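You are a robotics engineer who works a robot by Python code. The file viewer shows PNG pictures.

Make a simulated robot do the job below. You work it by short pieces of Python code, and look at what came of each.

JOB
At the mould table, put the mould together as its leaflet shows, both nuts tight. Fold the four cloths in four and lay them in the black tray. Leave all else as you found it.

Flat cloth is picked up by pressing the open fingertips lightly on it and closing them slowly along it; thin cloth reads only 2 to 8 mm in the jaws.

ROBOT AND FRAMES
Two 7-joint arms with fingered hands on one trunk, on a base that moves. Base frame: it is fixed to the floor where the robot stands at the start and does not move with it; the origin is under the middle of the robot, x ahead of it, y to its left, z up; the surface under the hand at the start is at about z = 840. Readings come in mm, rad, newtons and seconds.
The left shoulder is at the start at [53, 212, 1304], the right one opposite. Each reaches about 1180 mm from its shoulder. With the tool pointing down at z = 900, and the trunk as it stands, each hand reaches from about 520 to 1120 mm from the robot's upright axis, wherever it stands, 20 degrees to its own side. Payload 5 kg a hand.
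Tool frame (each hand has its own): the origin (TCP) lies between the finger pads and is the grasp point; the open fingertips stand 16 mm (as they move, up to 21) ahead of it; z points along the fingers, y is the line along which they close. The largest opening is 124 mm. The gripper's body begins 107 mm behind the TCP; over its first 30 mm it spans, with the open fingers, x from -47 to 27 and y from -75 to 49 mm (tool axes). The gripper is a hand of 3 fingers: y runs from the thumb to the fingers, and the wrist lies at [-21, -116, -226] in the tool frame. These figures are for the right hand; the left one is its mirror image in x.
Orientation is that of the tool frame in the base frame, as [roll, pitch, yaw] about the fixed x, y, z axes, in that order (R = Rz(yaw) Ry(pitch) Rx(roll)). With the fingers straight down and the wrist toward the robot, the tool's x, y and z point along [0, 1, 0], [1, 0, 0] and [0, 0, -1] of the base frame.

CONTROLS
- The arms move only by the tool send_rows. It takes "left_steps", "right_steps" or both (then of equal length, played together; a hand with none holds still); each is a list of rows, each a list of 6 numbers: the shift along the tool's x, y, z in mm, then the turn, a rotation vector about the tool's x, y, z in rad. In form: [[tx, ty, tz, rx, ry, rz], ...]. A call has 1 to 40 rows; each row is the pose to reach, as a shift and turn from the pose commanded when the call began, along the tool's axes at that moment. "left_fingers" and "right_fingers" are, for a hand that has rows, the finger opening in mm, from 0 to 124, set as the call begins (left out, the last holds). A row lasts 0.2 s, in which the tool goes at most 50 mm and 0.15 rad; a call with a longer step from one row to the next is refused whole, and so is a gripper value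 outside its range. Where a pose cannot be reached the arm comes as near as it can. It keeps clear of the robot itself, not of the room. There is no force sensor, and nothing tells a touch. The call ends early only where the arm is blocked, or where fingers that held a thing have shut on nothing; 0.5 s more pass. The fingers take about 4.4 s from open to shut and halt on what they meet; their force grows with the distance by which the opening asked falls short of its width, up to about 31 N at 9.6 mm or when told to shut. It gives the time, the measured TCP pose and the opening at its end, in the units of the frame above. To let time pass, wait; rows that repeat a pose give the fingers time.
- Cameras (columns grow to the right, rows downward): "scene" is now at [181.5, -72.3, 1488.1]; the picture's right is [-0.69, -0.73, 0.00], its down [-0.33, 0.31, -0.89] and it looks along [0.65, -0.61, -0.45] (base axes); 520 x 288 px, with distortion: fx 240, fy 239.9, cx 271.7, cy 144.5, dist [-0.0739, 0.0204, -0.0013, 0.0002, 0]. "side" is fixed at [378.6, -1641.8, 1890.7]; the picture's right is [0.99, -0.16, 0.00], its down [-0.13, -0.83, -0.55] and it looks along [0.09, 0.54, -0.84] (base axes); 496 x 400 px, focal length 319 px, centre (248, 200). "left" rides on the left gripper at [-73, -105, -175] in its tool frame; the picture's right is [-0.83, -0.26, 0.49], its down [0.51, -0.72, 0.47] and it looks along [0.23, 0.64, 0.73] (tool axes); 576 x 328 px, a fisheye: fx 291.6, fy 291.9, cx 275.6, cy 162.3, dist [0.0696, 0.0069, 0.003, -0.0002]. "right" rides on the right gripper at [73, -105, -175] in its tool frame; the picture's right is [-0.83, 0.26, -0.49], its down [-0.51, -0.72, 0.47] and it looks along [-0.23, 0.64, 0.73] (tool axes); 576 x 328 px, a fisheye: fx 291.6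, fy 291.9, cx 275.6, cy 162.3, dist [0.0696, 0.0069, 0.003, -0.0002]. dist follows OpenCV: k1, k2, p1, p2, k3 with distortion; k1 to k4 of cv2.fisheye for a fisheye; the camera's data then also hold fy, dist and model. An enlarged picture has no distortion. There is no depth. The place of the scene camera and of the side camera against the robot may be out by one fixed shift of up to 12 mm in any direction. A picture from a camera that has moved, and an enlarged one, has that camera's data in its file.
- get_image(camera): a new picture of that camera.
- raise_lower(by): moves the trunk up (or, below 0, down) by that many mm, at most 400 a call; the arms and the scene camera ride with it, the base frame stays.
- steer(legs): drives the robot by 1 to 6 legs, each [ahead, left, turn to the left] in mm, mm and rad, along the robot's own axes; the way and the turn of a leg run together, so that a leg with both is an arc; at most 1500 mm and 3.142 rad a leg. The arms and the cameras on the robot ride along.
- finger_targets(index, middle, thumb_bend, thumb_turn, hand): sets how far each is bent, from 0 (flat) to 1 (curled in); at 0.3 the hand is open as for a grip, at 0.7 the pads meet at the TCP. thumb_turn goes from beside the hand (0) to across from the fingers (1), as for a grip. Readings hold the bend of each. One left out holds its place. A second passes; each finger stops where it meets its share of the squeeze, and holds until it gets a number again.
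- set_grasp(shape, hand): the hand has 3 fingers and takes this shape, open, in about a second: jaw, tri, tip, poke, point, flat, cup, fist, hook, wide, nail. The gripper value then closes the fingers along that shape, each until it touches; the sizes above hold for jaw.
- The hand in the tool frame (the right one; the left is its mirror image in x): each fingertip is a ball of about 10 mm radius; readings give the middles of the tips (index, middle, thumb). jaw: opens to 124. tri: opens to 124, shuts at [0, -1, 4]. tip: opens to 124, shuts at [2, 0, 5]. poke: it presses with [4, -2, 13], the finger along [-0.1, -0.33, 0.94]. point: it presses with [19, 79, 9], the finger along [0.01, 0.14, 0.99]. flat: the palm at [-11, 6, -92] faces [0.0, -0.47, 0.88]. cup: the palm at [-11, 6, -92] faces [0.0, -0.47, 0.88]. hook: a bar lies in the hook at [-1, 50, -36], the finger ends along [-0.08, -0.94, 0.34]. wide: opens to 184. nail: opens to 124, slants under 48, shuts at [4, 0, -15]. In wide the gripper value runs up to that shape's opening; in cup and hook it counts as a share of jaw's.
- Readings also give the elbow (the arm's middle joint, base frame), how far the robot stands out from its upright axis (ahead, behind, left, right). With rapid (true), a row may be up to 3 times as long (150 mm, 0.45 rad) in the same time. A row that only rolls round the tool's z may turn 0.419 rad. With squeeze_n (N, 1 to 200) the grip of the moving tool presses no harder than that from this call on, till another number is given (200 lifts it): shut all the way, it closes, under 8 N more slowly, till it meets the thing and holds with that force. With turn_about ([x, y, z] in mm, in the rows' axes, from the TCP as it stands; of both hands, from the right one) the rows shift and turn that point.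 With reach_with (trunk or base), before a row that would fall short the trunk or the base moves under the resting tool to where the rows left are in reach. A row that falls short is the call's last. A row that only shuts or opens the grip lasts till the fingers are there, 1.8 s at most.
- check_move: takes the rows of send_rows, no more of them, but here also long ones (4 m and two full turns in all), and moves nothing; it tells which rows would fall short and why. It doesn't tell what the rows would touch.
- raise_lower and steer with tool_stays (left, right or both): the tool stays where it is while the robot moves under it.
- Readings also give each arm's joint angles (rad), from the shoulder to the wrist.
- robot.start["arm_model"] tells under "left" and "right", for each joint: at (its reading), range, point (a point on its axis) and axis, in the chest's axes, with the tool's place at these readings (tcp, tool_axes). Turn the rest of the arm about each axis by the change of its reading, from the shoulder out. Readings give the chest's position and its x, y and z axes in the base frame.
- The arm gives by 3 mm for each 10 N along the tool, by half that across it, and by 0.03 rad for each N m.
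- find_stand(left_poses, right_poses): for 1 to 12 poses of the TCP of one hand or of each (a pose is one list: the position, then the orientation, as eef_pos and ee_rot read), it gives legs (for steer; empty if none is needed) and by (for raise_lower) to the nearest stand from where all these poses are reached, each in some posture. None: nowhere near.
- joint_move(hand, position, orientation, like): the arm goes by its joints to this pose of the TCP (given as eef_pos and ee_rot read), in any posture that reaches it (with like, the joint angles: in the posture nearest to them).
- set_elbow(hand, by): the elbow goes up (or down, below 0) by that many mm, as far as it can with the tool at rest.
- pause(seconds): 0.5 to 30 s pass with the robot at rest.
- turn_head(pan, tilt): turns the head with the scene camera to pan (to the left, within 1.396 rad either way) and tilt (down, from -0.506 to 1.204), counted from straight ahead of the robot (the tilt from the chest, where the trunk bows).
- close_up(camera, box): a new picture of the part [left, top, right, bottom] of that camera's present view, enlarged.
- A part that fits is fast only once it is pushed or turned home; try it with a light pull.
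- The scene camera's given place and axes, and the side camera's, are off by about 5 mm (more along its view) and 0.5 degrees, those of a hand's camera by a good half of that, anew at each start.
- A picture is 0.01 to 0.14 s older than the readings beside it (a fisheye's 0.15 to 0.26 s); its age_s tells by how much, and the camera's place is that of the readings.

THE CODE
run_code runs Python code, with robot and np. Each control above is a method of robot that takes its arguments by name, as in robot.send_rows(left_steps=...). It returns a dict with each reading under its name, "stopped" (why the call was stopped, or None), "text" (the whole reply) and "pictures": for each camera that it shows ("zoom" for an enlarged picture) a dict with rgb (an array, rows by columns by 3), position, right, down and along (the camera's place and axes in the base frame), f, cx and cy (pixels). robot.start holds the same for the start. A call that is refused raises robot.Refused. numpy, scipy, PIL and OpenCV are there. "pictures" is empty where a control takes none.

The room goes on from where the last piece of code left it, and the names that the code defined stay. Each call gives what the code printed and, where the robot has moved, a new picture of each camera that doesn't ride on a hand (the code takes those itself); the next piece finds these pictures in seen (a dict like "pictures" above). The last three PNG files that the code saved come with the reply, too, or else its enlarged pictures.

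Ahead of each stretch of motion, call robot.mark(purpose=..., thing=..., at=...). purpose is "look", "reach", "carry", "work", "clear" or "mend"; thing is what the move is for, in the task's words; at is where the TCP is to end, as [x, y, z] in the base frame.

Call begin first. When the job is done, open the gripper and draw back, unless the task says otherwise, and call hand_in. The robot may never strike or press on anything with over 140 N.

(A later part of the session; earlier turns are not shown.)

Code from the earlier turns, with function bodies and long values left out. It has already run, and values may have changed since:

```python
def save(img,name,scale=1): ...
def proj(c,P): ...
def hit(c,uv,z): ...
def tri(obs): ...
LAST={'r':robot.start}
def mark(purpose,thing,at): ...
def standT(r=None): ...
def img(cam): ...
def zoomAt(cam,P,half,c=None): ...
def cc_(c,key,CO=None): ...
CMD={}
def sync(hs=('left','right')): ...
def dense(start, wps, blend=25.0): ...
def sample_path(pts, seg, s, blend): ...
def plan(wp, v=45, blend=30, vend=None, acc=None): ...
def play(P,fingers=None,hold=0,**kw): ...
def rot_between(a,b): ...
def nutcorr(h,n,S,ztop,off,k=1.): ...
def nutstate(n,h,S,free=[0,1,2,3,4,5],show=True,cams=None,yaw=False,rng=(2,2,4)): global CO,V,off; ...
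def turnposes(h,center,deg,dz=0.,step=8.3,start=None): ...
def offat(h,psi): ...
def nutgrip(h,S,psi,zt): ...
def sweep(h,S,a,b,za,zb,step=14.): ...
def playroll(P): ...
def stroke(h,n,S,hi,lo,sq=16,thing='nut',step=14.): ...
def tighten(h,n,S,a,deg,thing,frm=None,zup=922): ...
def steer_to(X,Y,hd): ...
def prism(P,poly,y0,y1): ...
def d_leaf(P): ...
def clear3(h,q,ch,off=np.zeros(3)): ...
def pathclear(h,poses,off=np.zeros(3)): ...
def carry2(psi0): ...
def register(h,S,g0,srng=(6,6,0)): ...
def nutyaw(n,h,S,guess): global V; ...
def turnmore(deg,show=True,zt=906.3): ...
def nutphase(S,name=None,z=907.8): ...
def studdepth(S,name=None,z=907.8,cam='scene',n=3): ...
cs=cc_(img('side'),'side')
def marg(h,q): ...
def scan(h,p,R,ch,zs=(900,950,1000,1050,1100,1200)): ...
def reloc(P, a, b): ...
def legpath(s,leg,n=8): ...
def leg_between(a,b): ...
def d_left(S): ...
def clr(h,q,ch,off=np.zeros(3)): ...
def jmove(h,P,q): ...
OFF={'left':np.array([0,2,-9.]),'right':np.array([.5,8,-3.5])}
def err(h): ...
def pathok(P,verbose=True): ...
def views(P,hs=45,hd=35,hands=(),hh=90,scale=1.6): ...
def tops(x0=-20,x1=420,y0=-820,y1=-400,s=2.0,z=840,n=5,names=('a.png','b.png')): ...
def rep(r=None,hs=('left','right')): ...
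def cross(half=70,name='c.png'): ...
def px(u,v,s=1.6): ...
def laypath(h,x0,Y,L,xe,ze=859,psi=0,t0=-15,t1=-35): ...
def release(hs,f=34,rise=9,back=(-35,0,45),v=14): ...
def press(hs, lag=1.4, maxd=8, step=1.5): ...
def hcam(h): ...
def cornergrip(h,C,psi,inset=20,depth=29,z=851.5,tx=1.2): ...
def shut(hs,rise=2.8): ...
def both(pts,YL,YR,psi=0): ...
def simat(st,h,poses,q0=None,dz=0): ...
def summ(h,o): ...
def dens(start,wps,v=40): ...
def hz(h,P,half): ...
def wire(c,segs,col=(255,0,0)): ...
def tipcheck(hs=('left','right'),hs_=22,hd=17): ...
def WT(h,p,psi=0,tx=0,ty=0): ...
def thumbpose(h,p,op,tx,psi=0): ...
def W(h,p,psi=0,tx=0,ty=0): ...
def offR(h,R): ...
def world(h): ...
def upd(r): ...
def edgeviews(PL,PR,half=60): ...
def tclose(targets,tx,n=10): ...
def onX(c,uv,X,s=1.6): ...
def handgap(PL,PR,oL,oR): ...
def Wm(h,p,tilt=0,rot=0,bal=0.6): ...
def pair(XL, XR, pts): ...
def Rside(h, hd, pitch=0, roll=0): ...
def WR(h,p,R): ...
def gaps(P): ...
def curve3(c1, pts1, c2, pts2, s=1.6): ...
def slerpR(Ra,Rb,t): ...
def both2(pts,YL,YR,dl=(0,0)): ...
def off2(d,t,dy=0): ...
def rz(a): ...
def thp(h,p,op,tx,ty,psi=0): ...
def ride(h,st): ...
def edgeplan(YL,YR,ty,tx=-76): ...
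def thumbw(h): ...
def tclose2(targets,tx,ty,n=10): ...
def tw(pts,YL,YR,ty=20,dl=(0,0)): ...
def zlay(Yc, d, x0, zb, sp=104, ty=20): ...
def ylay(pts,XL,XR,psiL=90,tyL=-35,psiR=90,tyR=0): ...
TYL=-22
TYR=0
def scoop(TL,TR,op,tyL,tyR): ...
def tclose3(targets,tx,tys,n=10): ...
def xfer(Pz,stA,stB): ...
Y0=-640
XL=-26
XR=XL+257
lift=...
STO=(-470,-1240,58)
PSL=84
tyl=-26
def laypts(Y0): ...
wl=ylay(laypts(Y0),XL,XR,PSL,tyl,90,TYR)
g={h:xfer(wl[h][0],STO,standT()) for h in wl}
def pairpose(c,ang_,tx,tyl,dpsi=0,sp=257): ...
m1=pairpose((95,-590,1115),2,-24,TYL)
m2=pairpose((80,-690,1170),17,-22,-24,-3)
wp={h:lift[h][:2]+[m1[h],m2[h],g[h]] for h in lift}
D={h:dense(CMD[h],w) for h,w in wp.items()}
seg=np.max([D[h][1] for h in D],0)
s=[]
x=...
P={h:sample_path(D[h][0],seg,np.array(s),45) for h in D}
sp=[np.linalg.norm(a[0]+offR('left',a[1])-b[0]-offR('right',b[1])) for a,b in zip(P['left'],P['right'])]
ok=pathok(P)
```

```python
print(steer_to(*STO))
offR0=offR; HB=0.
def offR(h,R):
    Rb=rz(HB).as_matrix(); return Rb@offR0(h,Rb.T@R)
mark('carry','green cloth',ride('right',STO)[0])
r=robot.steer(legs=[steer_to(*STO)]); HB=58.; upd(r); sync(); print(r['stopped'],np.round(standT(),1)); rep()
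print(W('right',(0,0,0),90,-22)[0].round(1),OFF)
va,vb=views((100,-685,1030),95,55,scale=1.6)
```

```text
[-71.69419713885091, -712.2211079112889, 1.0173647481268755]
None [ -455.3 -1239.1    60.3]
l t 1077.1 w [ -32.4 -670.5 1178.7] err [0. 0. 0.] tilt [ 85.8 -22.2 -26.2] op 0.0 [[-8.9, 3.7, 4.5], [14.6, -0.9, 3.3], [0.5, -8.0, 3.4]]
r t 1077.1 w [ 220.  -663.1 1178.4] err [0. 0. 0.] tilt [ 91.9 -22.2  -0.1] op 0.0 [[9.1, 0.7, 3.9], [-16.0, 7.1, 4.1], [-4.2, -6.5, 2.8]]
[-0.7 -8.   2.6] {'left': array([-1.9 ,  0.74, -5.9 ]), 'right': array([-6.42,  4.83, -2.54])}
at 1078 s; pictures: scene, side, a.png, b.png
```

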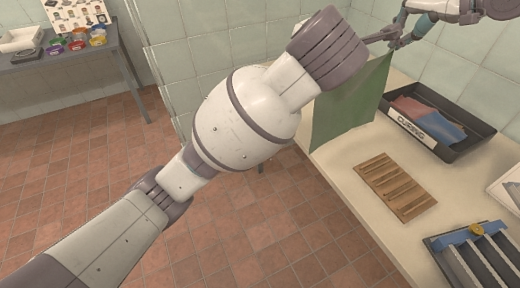

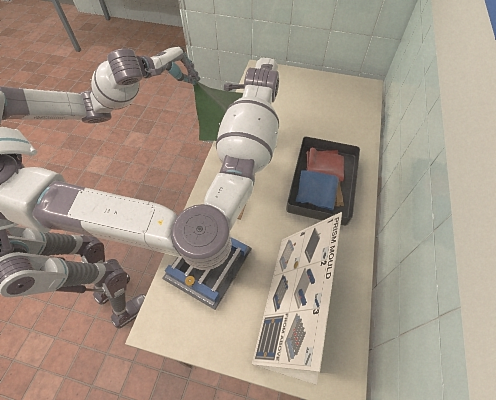

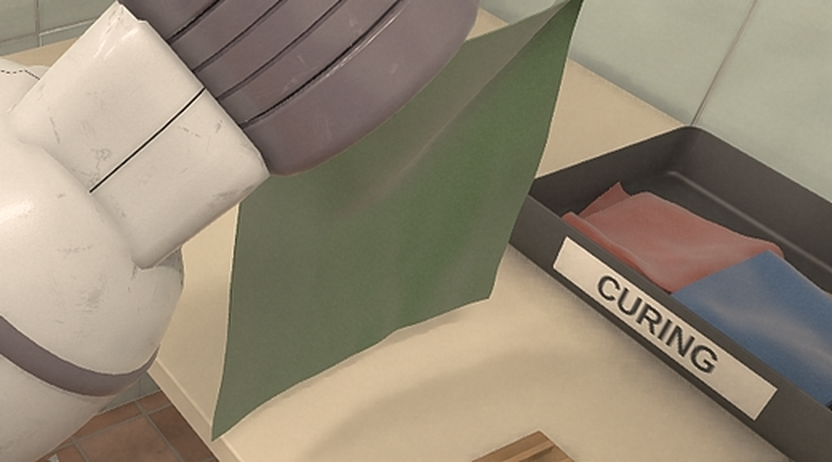

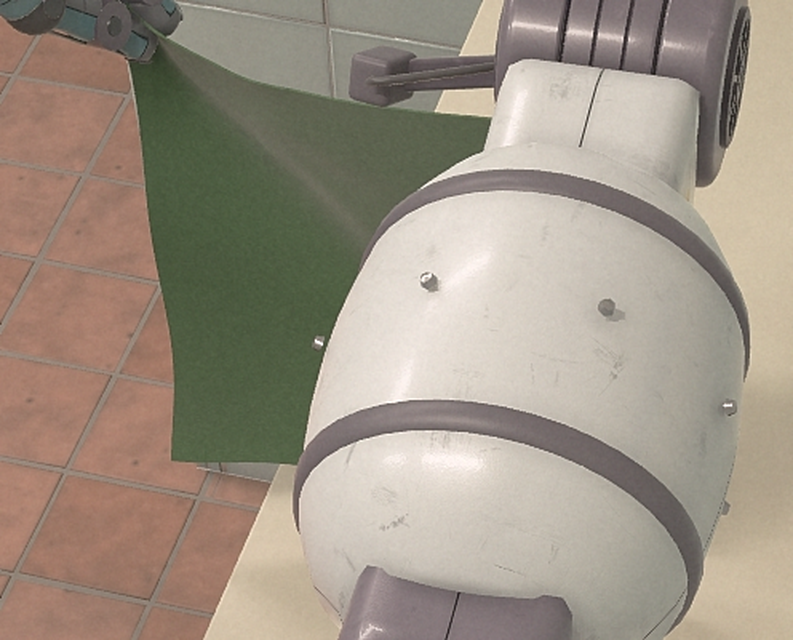

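```python
n=tri([(va,px(213,441)),(vb,px(172,461))]); print(n)
def onZ(c,uv,z,s=1.6): return np.round(hit(c,px(*uv,s),z)).ravel()
print(onZ(va,(489,298),n[0][2]),onZ(va,(350,352),n[0][2]))
print('edge',onZ(va,(146,366),838),onZ(va,(240,461),838),onZ(vb,(204,640),838),onZ(vb,(280,466),838))
for h in ('left','right'): print(h,(proj(vb,world(h))*1.6).round(),(proj(va,world(h))*1.6).round())
vc=cc_(zoomAt('side',world('left'),14,cs),'side'); save(vc['rgb'],'b.png',1.6); print((proj(vc,world('left'))*1.6).round())
vd=cc_(zoomAt('scene',world('right'),22,cc_(img('scene'),'scene')),'scene'); save(vd['rgb'],'a.png',1.6); print((proj(vd,world('right'))*1.6).round())
```

```text
(array([ -41.18, -692.37,  896.3 ]), array([2.46, 2.46]))
[ 250. -662.  896.] [ 107. -661.  896.]
edge [ -12. -550.  838.] [   0. -677.  838.] [  -0. -775.  838.] [  -1. -632.  838.]
left [131.  21.] [257.  72.]
right [638.  99.] [588. -30.]
[397. 319.]
[412. 232.]
at 1078 s; pictures: b.png, a.png
```

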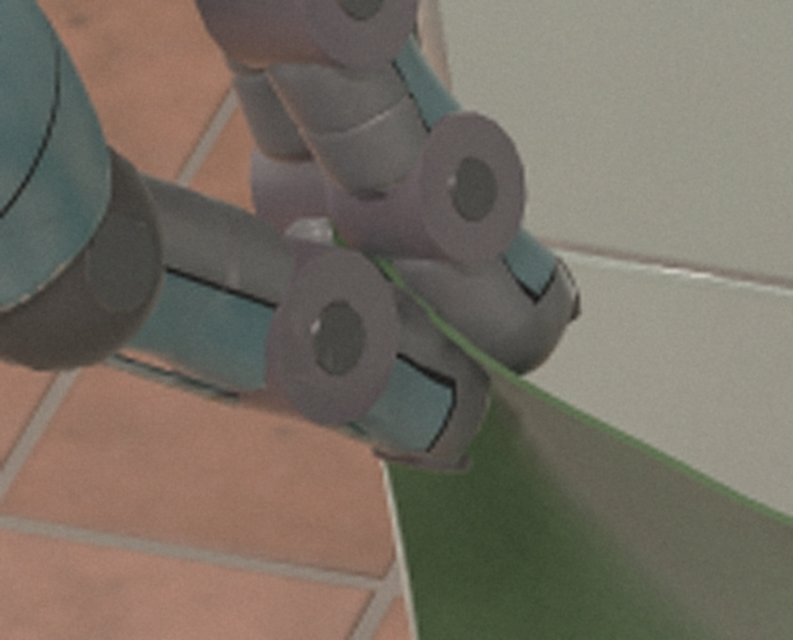

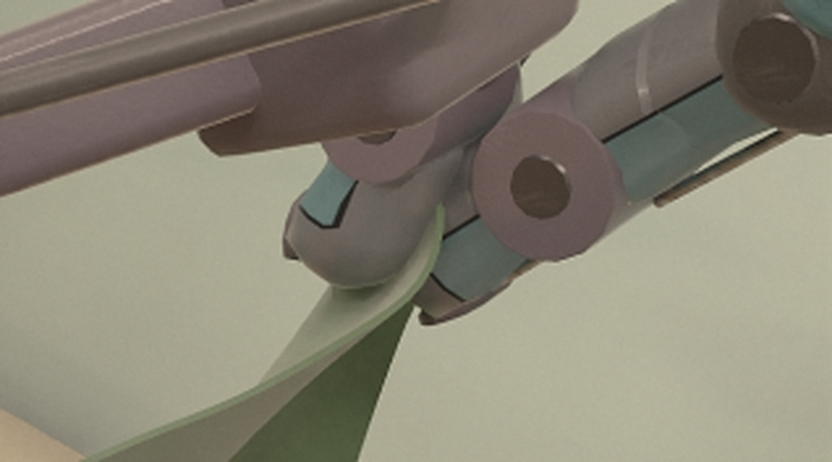

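```python
XL=-31; XR=227
wp=ylay([(-662,1126,-17),(-632,1105,-12),(-585,1099,-10),(-520,1052,-7),(-450,975,-7)],XL,XR,PSL,tyl,90,TYR)
P=plan(wp,v=28,blend=25)
ok=pathok(P); print(ok,min(gaps(P)))
if ok:
    mark('work','green cloth',(XR,-450,975))
    r=play(P,hold=1); rep()
    T=tops(-80,300,-720,-380,s=1.8)
```

```text
left 14 rows {'leaf': 602, 'back': 762, 'left': 461, 'table': 999} err 0.0 marg 0.16 elb [-534. -741.  982.] q [ 1.11  0.27 -0.62  1.59  0.18 -1.31  1.18]
right 14 rows {'leaf': 282, 'back': 426, 'left': 466, 'table': 145} err 0.0 marg 0.83 elb [  143. -1030.  1223.] q [ 1.74  0.51 -1.42  0.88  1.56 -0.75 -0.23]
True 161
l t 1081.4 w [ -33.  -451.5  975. ] err [-0.4 -0.5 -0. ] tilt [ 83.9  -7.1 -26.1] op 0.0 [[-8.9, 3.7, 4.5], [14.1, -0.6, 4.2], [0.5, -8.0, 3.4]]
r t 1081.4 w [ 219.2 -452.9  975.1] err [-0.8  0.4  0.1] tilt [90.  -6.8  0.1] op 0.0 [[9.1, 0.7, 3.9], [-16.0, 7.1, 4.1], [-4.3, -6.1, 2.7]]
at 1082 s; pictures: scene, side, a.png, b.png
```

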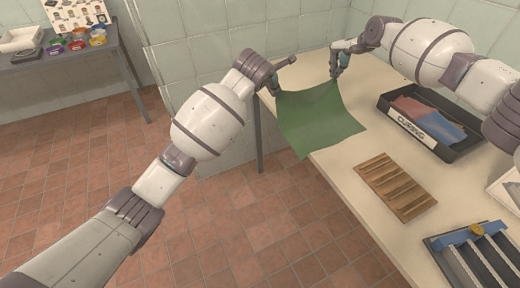

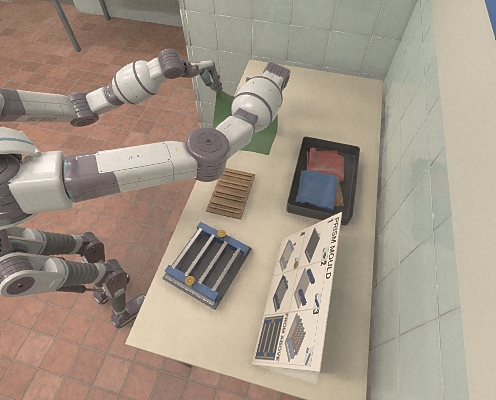

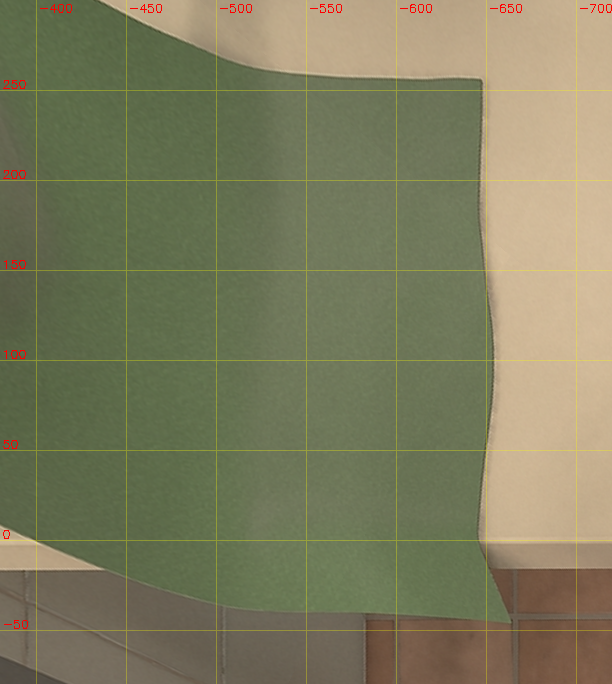

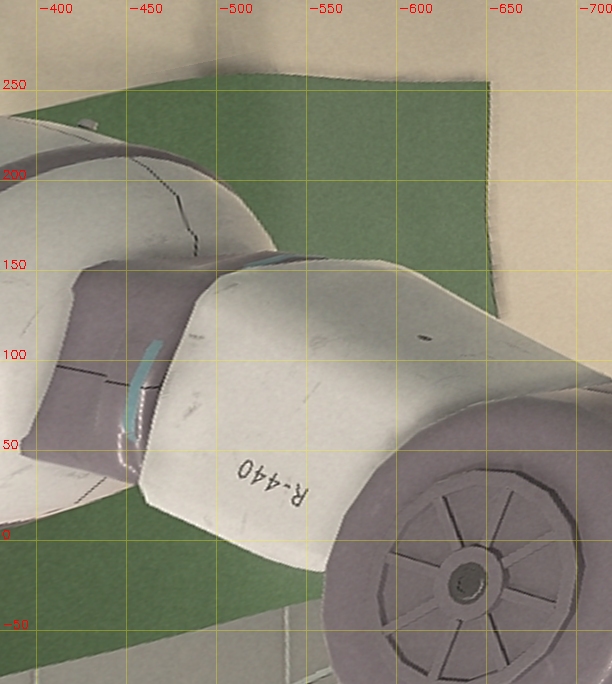

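```python
Y0=-649
wp=ylay([(Y0+148,974,-9),(Y0+88,954,-14),(Y0+47,909,-22),(Y0+35,872,-27)],XL,XR+1,PSL,tyl,90,TYR)
P=plan(wp,v=26,blend=25)
ok=pathok(P); print(ok,min(gaps(P)))
if ok:
    mark('work','green cloth',(XR,Y0+35,872))
    r=play(P,hold=1); rep(); print(r['right_joint angles'])
    T=tops(-80,300,-720,-440,s=2.0)
    cross(90)
```

```text
left 10 rows {'leaf': 502, 'back': 762, 'left': 471, 'table': 999} err 0.0 marg 0.64 elb [-596. -840.  893.] q [ 0.81  0.29 -0.89  1.84 -0.46 -1.21  1.48]
right 10 rows {'leaf': 183, 'back': 433, 'left': 477, 'table': 24} err 0.0 marg 0.9 elb [  210. -1247.  1162.] q [ 1.44  0.95 -1.44  1.44  1.37 -0.15 -0.06]
True 161
l t 1084.2 w [ -32.4 -615.9  872. ] err [ 0.1 -0.6 -0. ] tilt [ 71.6 -31.6 -20.2] op 0.0 [[-8.9, 3.7, 4.5], [14.1, -0.6, 4.2], [0.5, -8.0, 3.4]]
r t 1084.2 w [ 220.5 -617.1  872.2] err [-0.4  0.1  0.2] tilt [ 90.  -26.9  -0.2] op 0.0 [[9.1, 0.7, 3.9], [-16.0, 7.1, 4.1], [-3.8, -7.7, 3.1]]
[1.431, 0.949, -1.422, 1.445, 1.344, -0.161, -0.038]
at 1084 s; pictures: scene, side, a.png, b.png, c.png
```

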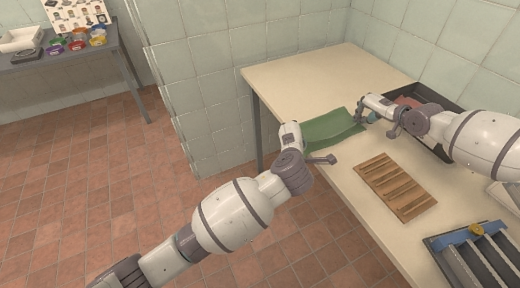

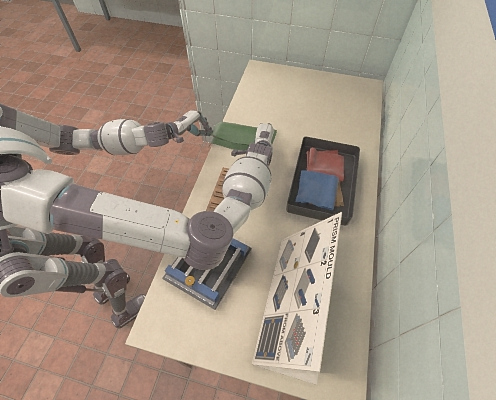

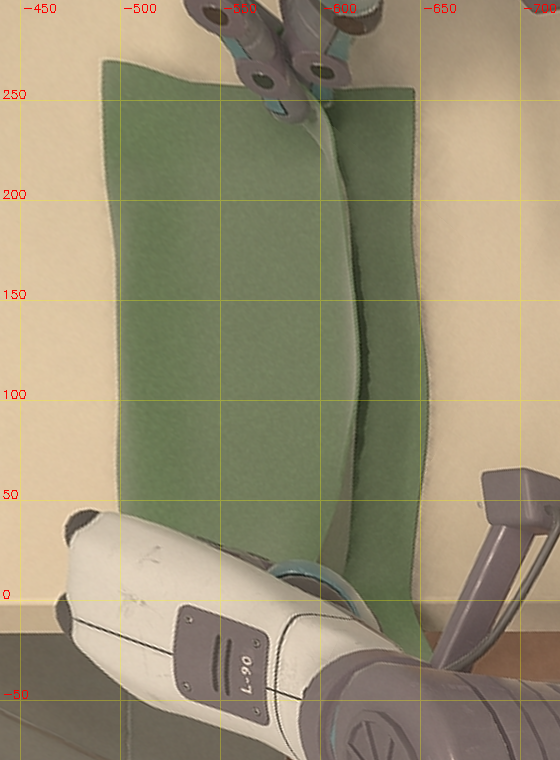

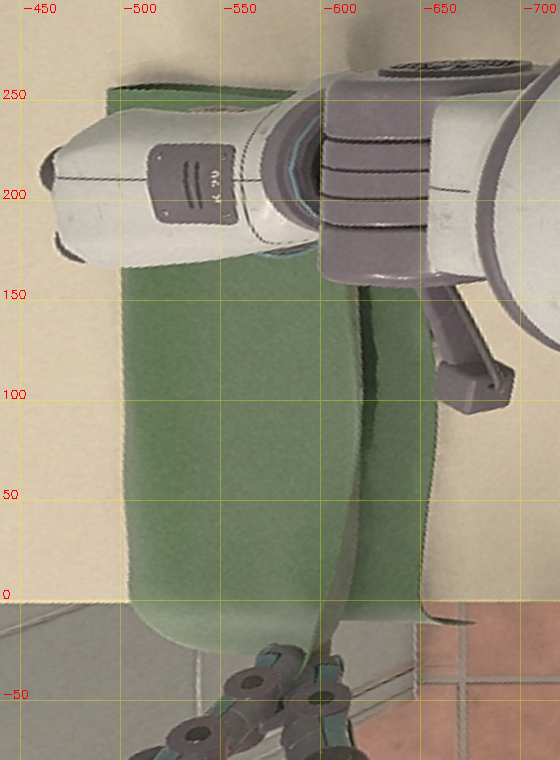

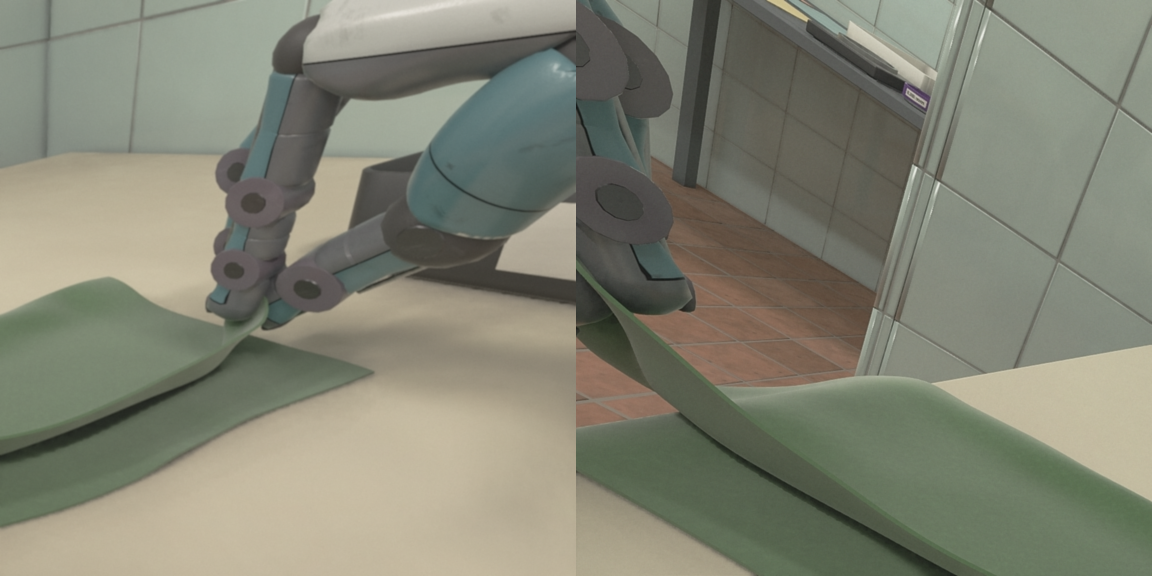

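```python
mark('clear','green cloth',(XR,Y0-20,960))
ya=Y0+35
r=play(ylay([(ya,875,-27),(ya-1,878,-27)],XL,XR+1,PSL,tyl,90,TYR),{'left':22,'right':22})
wp=ylay([(ya-18,896,-26),(ya-32,934,-24),(ya-40,975,-22)],XL,XR+1,PSL,tyl,90,TYR)
P=plan(wp,v=24,blend=20); r=play(P); rep()
T=tops(-80,300,-720,-440,s=2.0)
cross(130)
```

```text
l t 1087.4 w [ -33.1 -655.5  975.1] err [-0.6 -0.2  0.1] tilt [ 84.1 -22.1 -25.8] op 23.0 [[-7.9, 21.9, 5.0], [15.1, 21.3, 5.2], [-0.5, -21.8, 4.4]]
r t 1087.4 w [ 220.1 -656.9  975.2] err [-0.7  0.3  0.1] tilt [ 90.  -22.1   0. ] op 21.8 [[7.9, 20.5, 4.4], [-16.6, 21.2, 5.4], [-0.2, -22.0, 3.6]]
at 1088 s; pictures: scene, side, a.png, b.png, c.png
```

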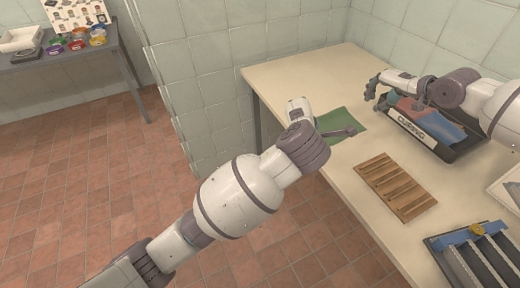

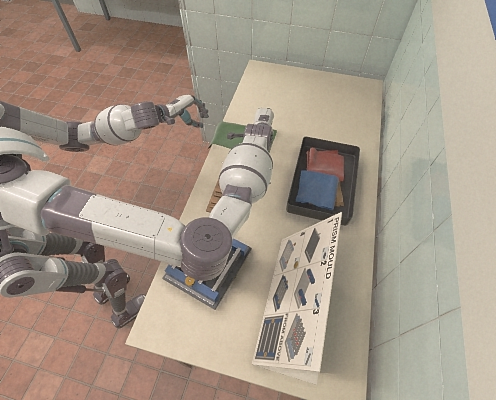

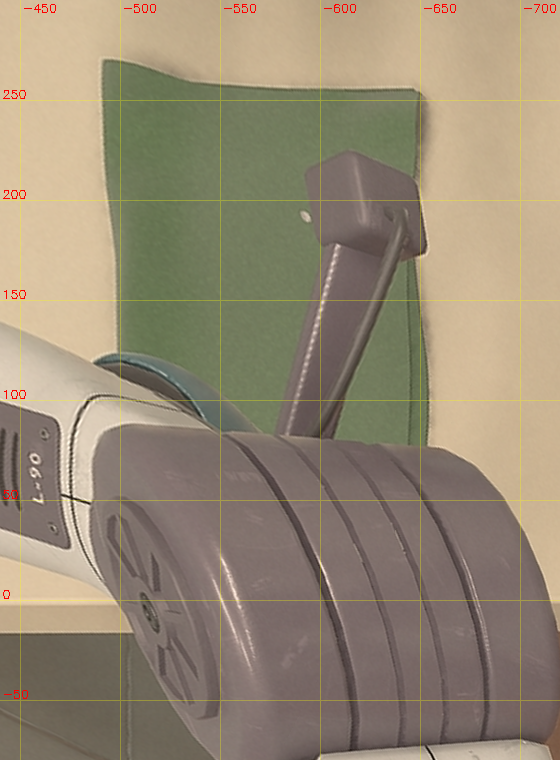

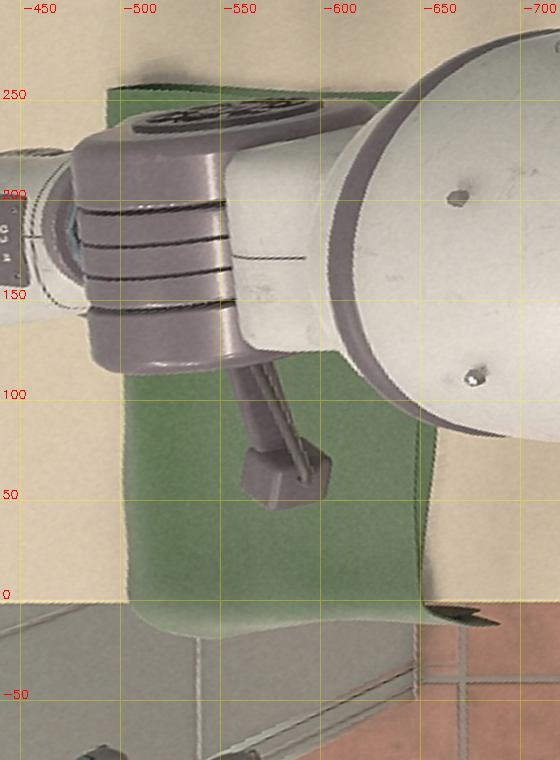

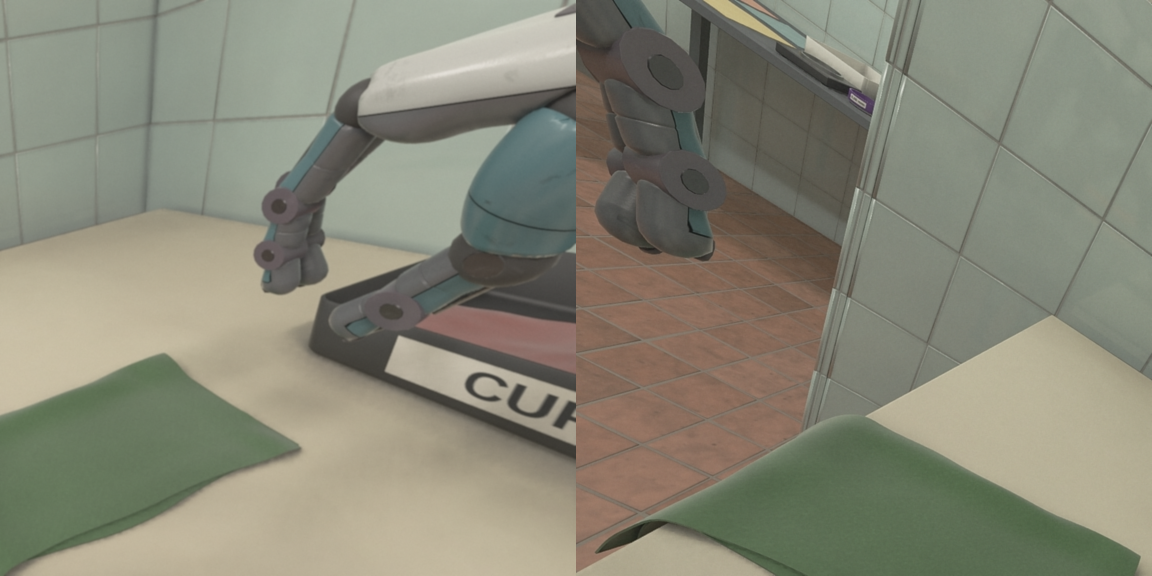

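```python
STP=(-775,-580,0)
print(steer_to(*STP),{h:ride(h,STP)[0].round() for h in CMD})
mark('reach','green cloth',ride('right',STP)[0])
r=robot.steer(legs=[steer_to(*STP)]); HB=0.; upd(r); sync(); print(r['stopped'],np.round(standT(),1)); rep()
va,vb=views((-15,-580,820),42,30,scale=1.6)
save(np.hstack([img('left')['rgb'],img('right')['rgb']]),'c.png',1.3)
```

```text
[56.878030575921876, 765.3106911269125, -1.0519262180298357] {'left': array([ -58., -660.,  981.]), 'right': array([  65., -887.,  978.])}
None [-746.7 -575.2   -4. ]
l t 1094.6 w [ -41.1 -700.   975.1] err [0. 0. 0.] tilt [ 20.  -22.1 -25.9] op 23.0 [[-7.9, 21.9, 5.0], [15.1, 21.3, 5.2], [-0.5, -21.8, 4.4]]
r t 1094.6 w [  68.  -927.9  975.4] err [0. 0. 0.] tilt [ 26.  -22.1   0.1] op 21.8 [[7.9, 20.5, 4.4], [-16.6, 21.2, 5.4], [-0.2, -22.0, 3.6]]
at 1095 s; pictures: scene, side, a.png, b.png, c.png
```

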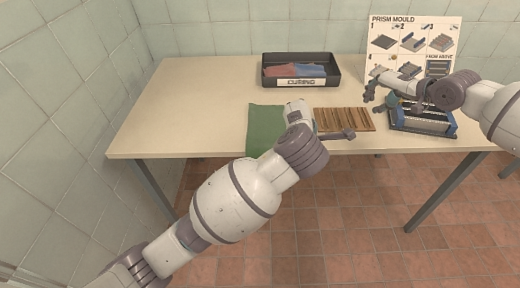

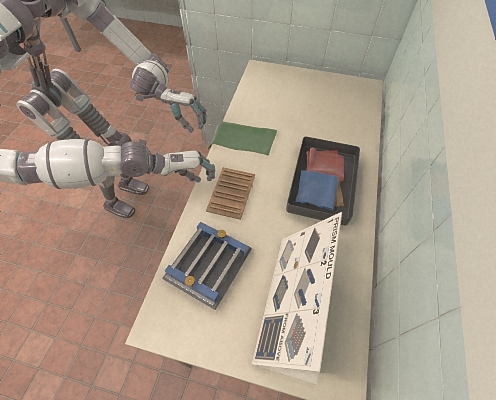

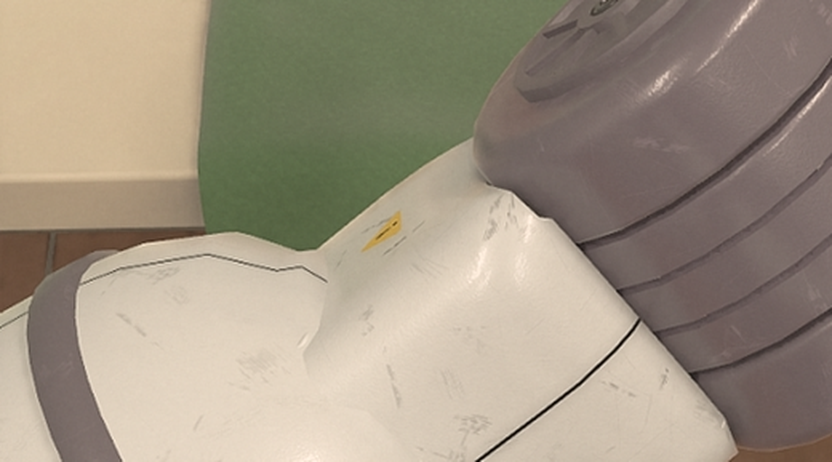

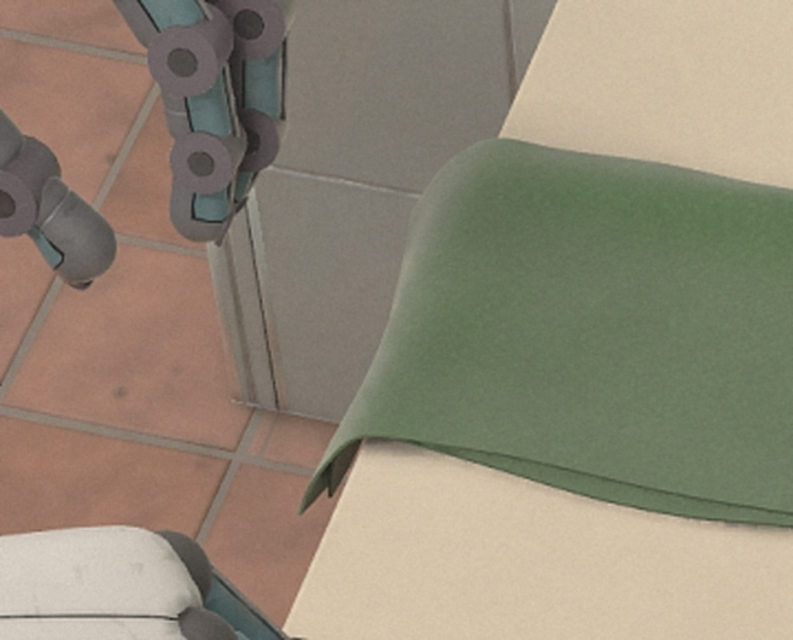

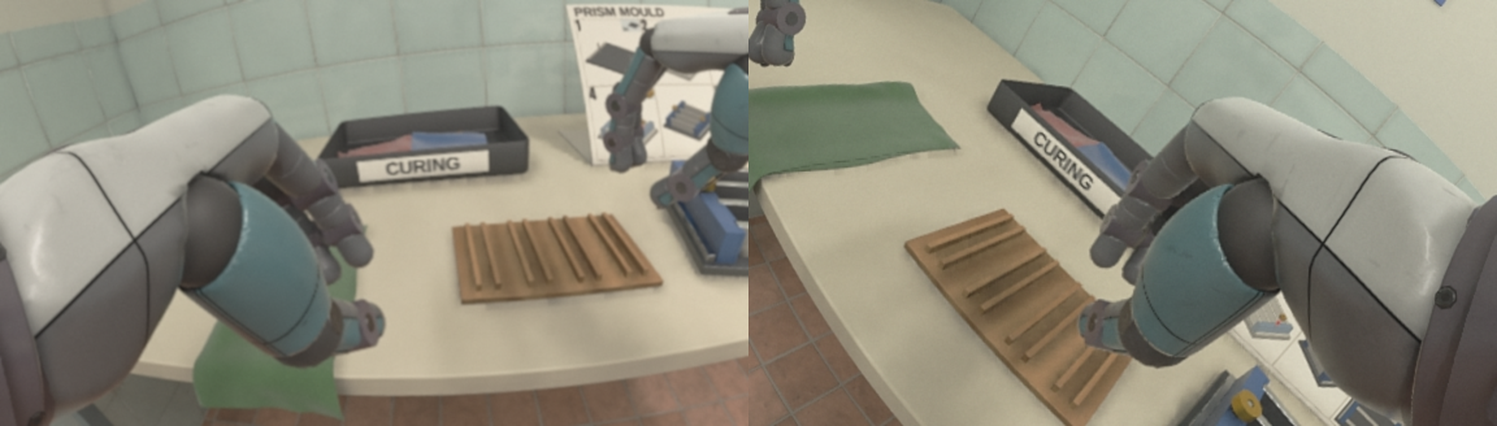

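```python
YL=-526; YR=-632
wL=[W('left',(-70,-590,950),8,-48,-22),W('left',(-105,-515,885),0,-74,-20),thp('left',(-98,YL+10,795),62,-76,-20),thp('left',(-68,YL+2,778),62,-76,-20)]
wR=[W('right',(-20,-850,965),14,-42,8),W('right',(-100,-730,900),2,-72,18),thp('right',(-100,YR-22,800),62,-76,20),thp('right',(-68,YR-2,778),62,-76,20)]
P=plan({'right':wR,'left':wL},v=40,blend=40)
ok=pathok(P); g=gaps(P); print(ok,min(g))
if ok and min(g)>20:
    mark('reach','green cloth',(-62,-580,820))
    r=play(P,{'right':62,'left':62},hold=1); rep(); print(r['left_joint angles'],r['right_joint angles'])
    print(thumbw('left').round(1),thumbw('right').round(1))
    va,vb=views((-25,-580,810),45,30,scale=1.6)
    v1=hz('left',(-20,-610,805),85); v2=hz('right',(-20,-550,805),85); save(np.hstack([v2['rgb'],v1['rgb']]),'c.png',1.2)
```

```text
right 14 rows {'leaf': 345, 'back': 626, 'left': 684, 'table': 125} err 0.0 marg 0.33 elb [-726. -754.  824.] q [ 0.26 -0.07 -0.1   1.6  -0.58  0.55  0.64]
left 14 rows {'leaf': 553, 'back': 737, 'left': 170, 'table': 999} err 0.0 marg 0.37 elb [-557. -113.  916.] q [ 0.59  0.64 -0.97  1.66 -1.87 -0.92  2.48]
True 51
l t 1098.3 w [ -61.4 -523.   820.1] err [-0.4 -0.2  0.6] tilt [-19.5 -77.   -1.1] op 60.3 [[-7.8, 41.1, 5.1], [14.8, 41.5, 5.3], [0.9, -42.1, 3.7]]
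r t 1098.3 w [ -60.7 -635.1  818.9] err [ 0.4  0.1 -0.6] tilt [ 19.3 -76.7   1.1] op 59.6 [[9.0, 40.9, 5.2], [-16.0, 41.2, 5.7], [0.0, -42.1, 4.0]]
[0.599, 0.649, -0.99, 1.66, -1.855, -0.932, 2.478] [0.264, -0.01, -0.155, 1.606, -0.429, 0.52, 0.532]
[ -67.8 -523.6  778.3] [ -67.3 -633.7  777.2]
at 1098 s; pictures: scene, side, a.png, b.png, c.png
```

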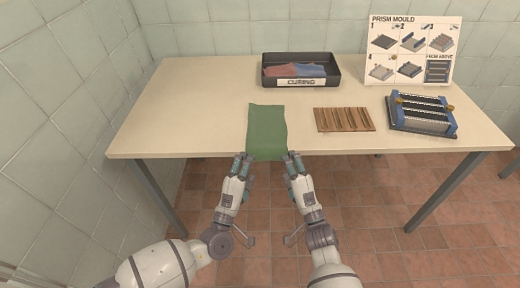

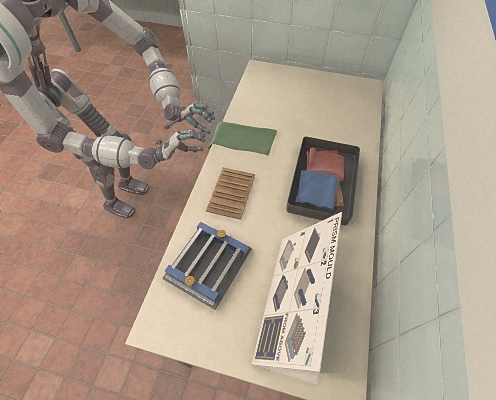

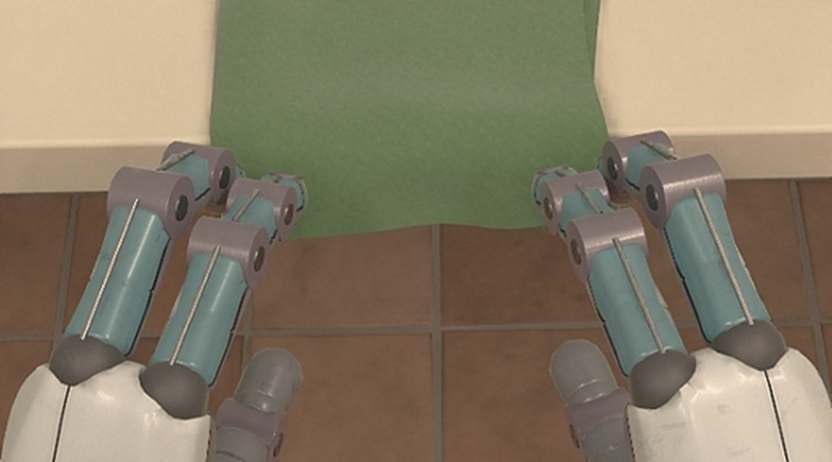

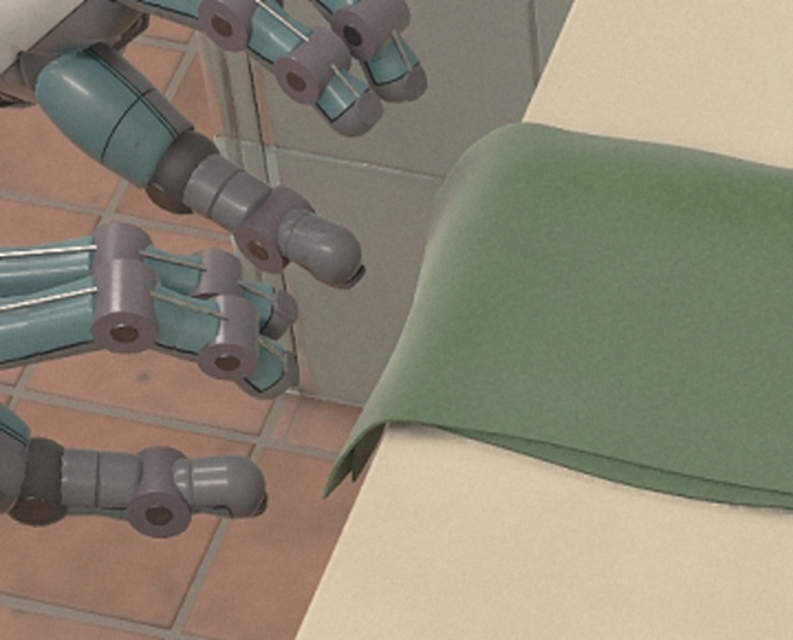

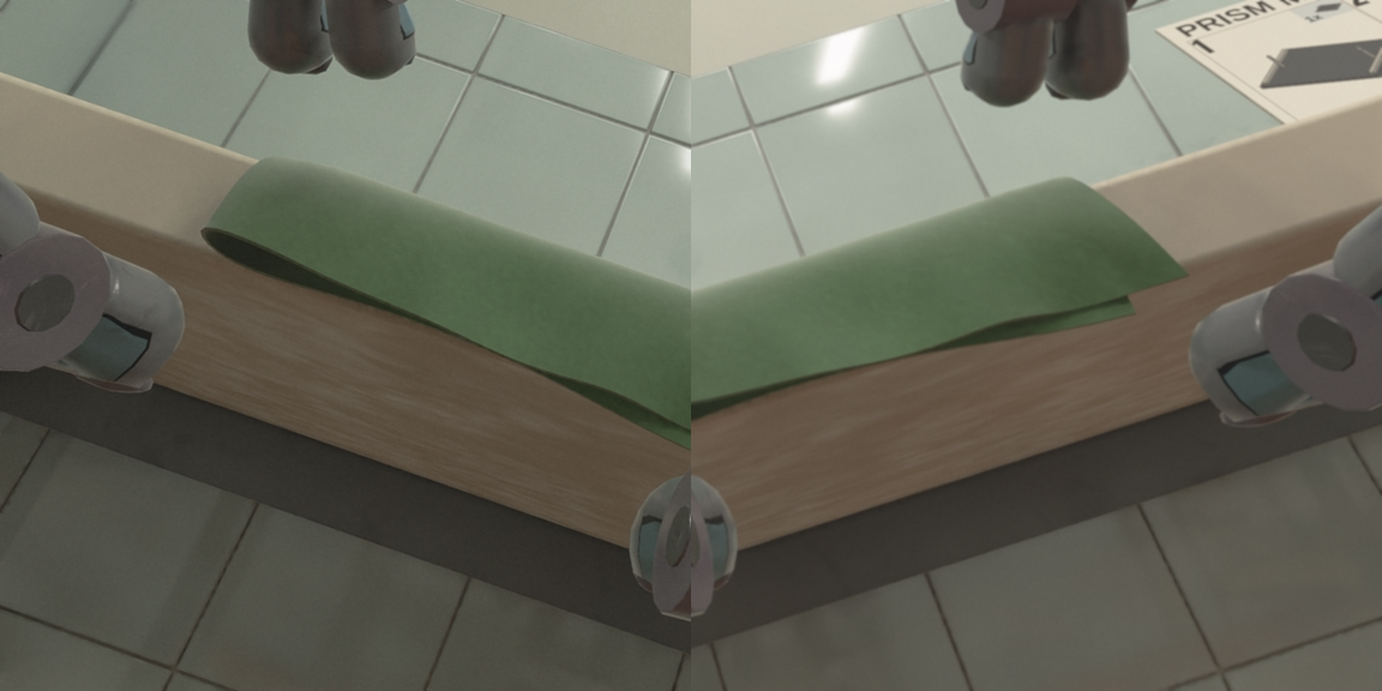

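```python
print('top',tri([(v1,px(1188-691,274,1.2)),(vb,px(325,497))]))
print('bot',tri([(v1,px(1135-691,314,1.2)),(vb,px(353,481))]))
print('fold',[onX(v2,(203,233),x,1.2) for x in (-16,-22,-28)], onX(va,(210,140),-12))
print('low',[onX(v2,(260,272),x,1.2) for x in (-10,-16)])
print((proj(va,thumbw('left'))*1.6).round(),(proj(va,thumbw('right'))*1.6).round())
```

```text
top (array([ -26.07, -655.89,  800.5 ]), array([0.83, 0.83]))
bot (array([ -20.85, -642.29,  796.17]), array([1.25, 1.25]))
fold [array([ -16., -497.,  813.]), array([ -22., -500.,  812.]), array([ -28., -503.,  810.])] [ -12. -505.  849.]
low [array([ -10., -512.,  809.]), array([ -16., -515.,  808.])]
[268. 375.] [561. 371.]
at 1098 s; pictures: none, as the robot has not moved
```

```python
YL=-518; YR=-625
TL=[(-28,YL,786),(-2,YL+2,791),(-7,YL+2,798),(-14,YL+2,807),(-20,YL+1,817),(-23,YL,826)]
TR=[(-28,YR,779),(-4,YR,780),(-8,YR,791),(-17,YR,802),(-25,YR,815),(-29,YR,826)]
P=scoop(TL,TR,62,-20,20)
mark('reach','green cloth',(-20,-572,868))
r=play(P); rep(); print(thumbw('left').round(1),thumbw('right').round(1))
va,vb=views((-25,-575,825),45,30,scale=1.6)
v1=hz('left',(-28,-620,828),80); v2=hz('right',(-25,-525,828),80); save(np.hstack([v2['rgb'],v1['rgb']]),'c.png',1.2)
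```

```text
l t 1100.3 w [ -15.6 -516.8  867.3] err [ 0.4 -0.  -0.2] tilt [-19.5 -76.8  -1.1] op 60.5 [[-7.8, 41.1, 5.1], [14.8, 41.5, 5.3], [0.9, -42.1, 3.7]]
r t 1100.3 w [ -21.9 -626.2  866.6] err [ 0.1 -0.  -0.9] tilt [ 19.4 -76.7   1.1] op 59.8 [[9.0, 40.9, 5.2], [-16.0, 41.2, 5.7], [0.0, -42.1, 4.0]]
[ -22.2 -517.4  825.5] [ -28.5 -624.9  824.9]
at 1100 s; pictures: scene, side, a.png, b.png, c.png
```

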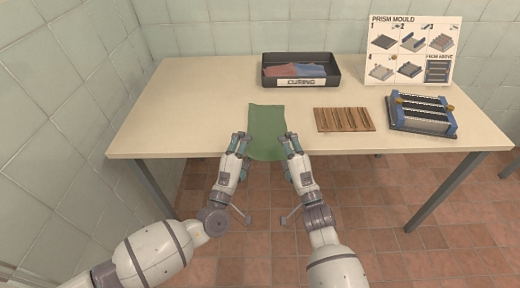

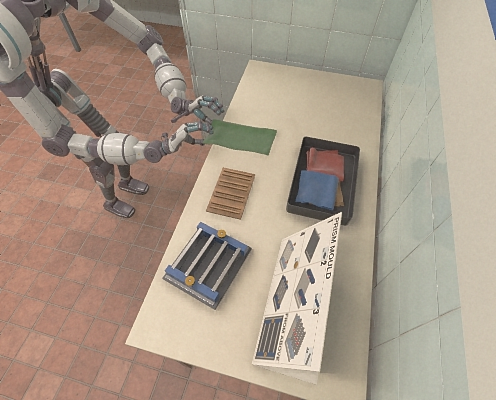

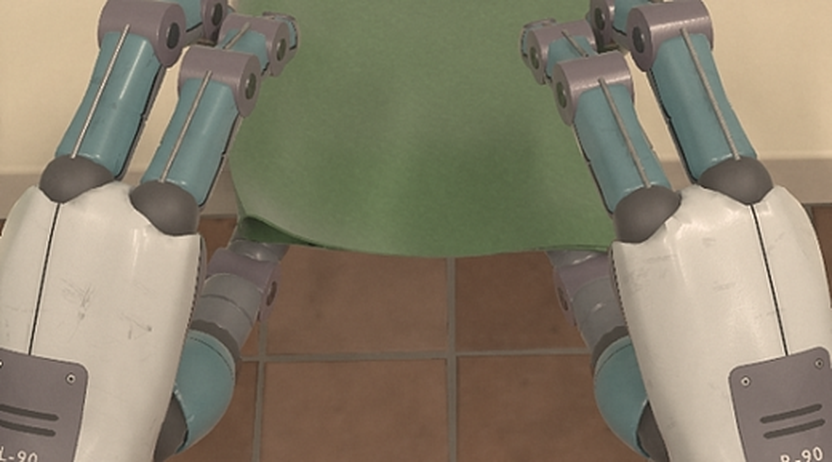

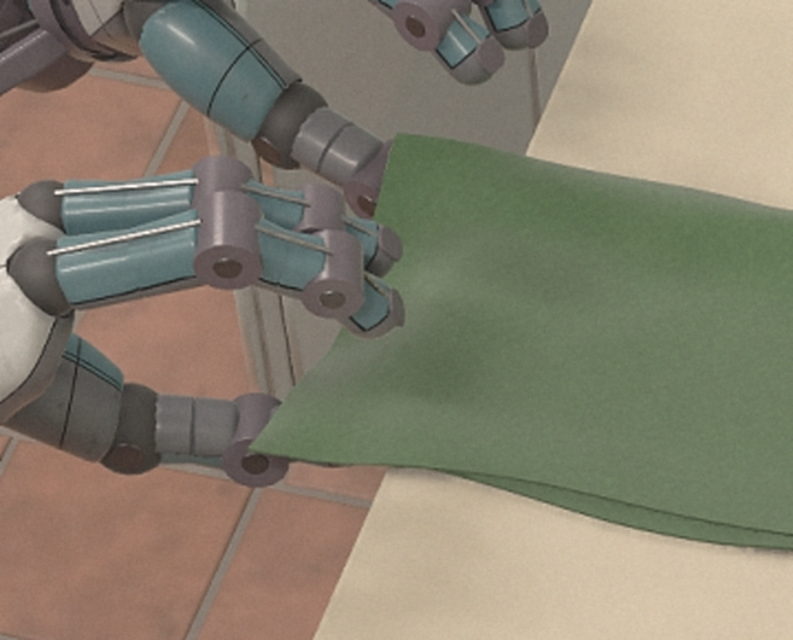

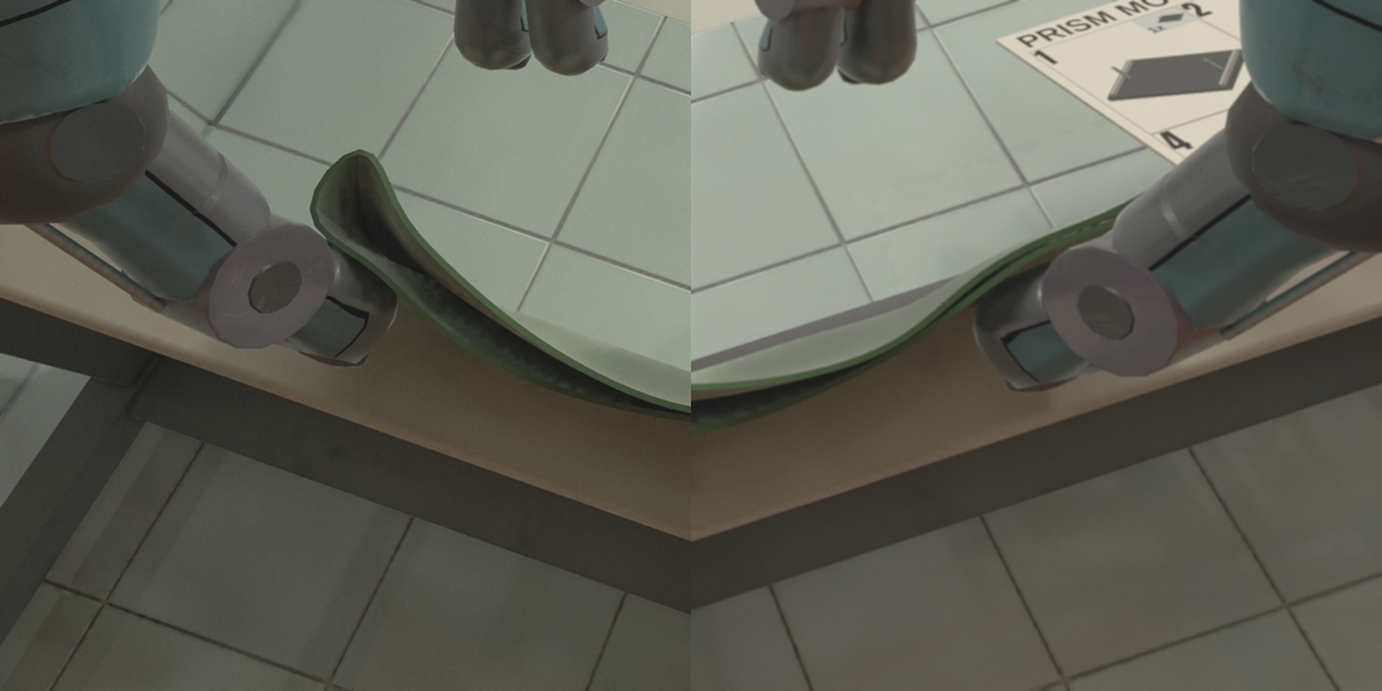

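```python
print(np.round(hit(vb,px(397,134),848)),np.round(hit(vb,px(248,450),838)))
mark('reach','green cloth',(-30,-572,842))
r=tclose3({'left':(-25,-520,834),'right':(-33,-625,834)},-76,{'left':-20,'right':20})
va,vb=views((-25,-575,835),45,30,scale=1.6)
v1=hz('left',(-30,-620,838),80); v2=hz('right',(-25,-525,838),80); save(np.hstack([v2['rgb'],v1['rgb']]),'c.png',1.2)
```

```text
[ -44. -510.  848.] [ -49. -657.  838.]
l t 1102.8 w [ -25.7 -518.5  842.9] err [0.6 0.3 0.3] tilt [-19.5 -76.9  -1.1] op 0.0 [[-7.6, 11.1, 4.8], [14.6, 5.6, 6.6], [-0.5, -12.0, 5.2]]
r t 1102.8 w [ -33.6 -626.5  841.8] err [ 0.6 -0.3 -0.8] tilt [ 19.4 -76.9   1.1] op 0.0 [[9.0, 8.9, 6.2], [-15.5, 6.8, 6.0], [-0.4, -12.1, 5.4]]
l t 1103.6 w [ -25.9 -519.1  843.2] err [ 0.4 -0.3  0.6] tilt [-19.6 -77.   -1.1] op 0.0 [[-9.7, 7.8, 6.3], [18.0, 2.8, 4.4], [-1.4, -10.6, 5.1]]
r t 1103.6 w [ -33.7 -626.1  841.9] err [ 0.6  0.1 -0.7] tilt [ 19.4 -76.9   1.1] op 0.0 [[10.0, 6.2, 5.6], [-16.4, 5.5, 5.4], [-0.3, -10.6, 4.7]]
at 1104 s; pictures: scene, side, a.png, b.png, c.png
```

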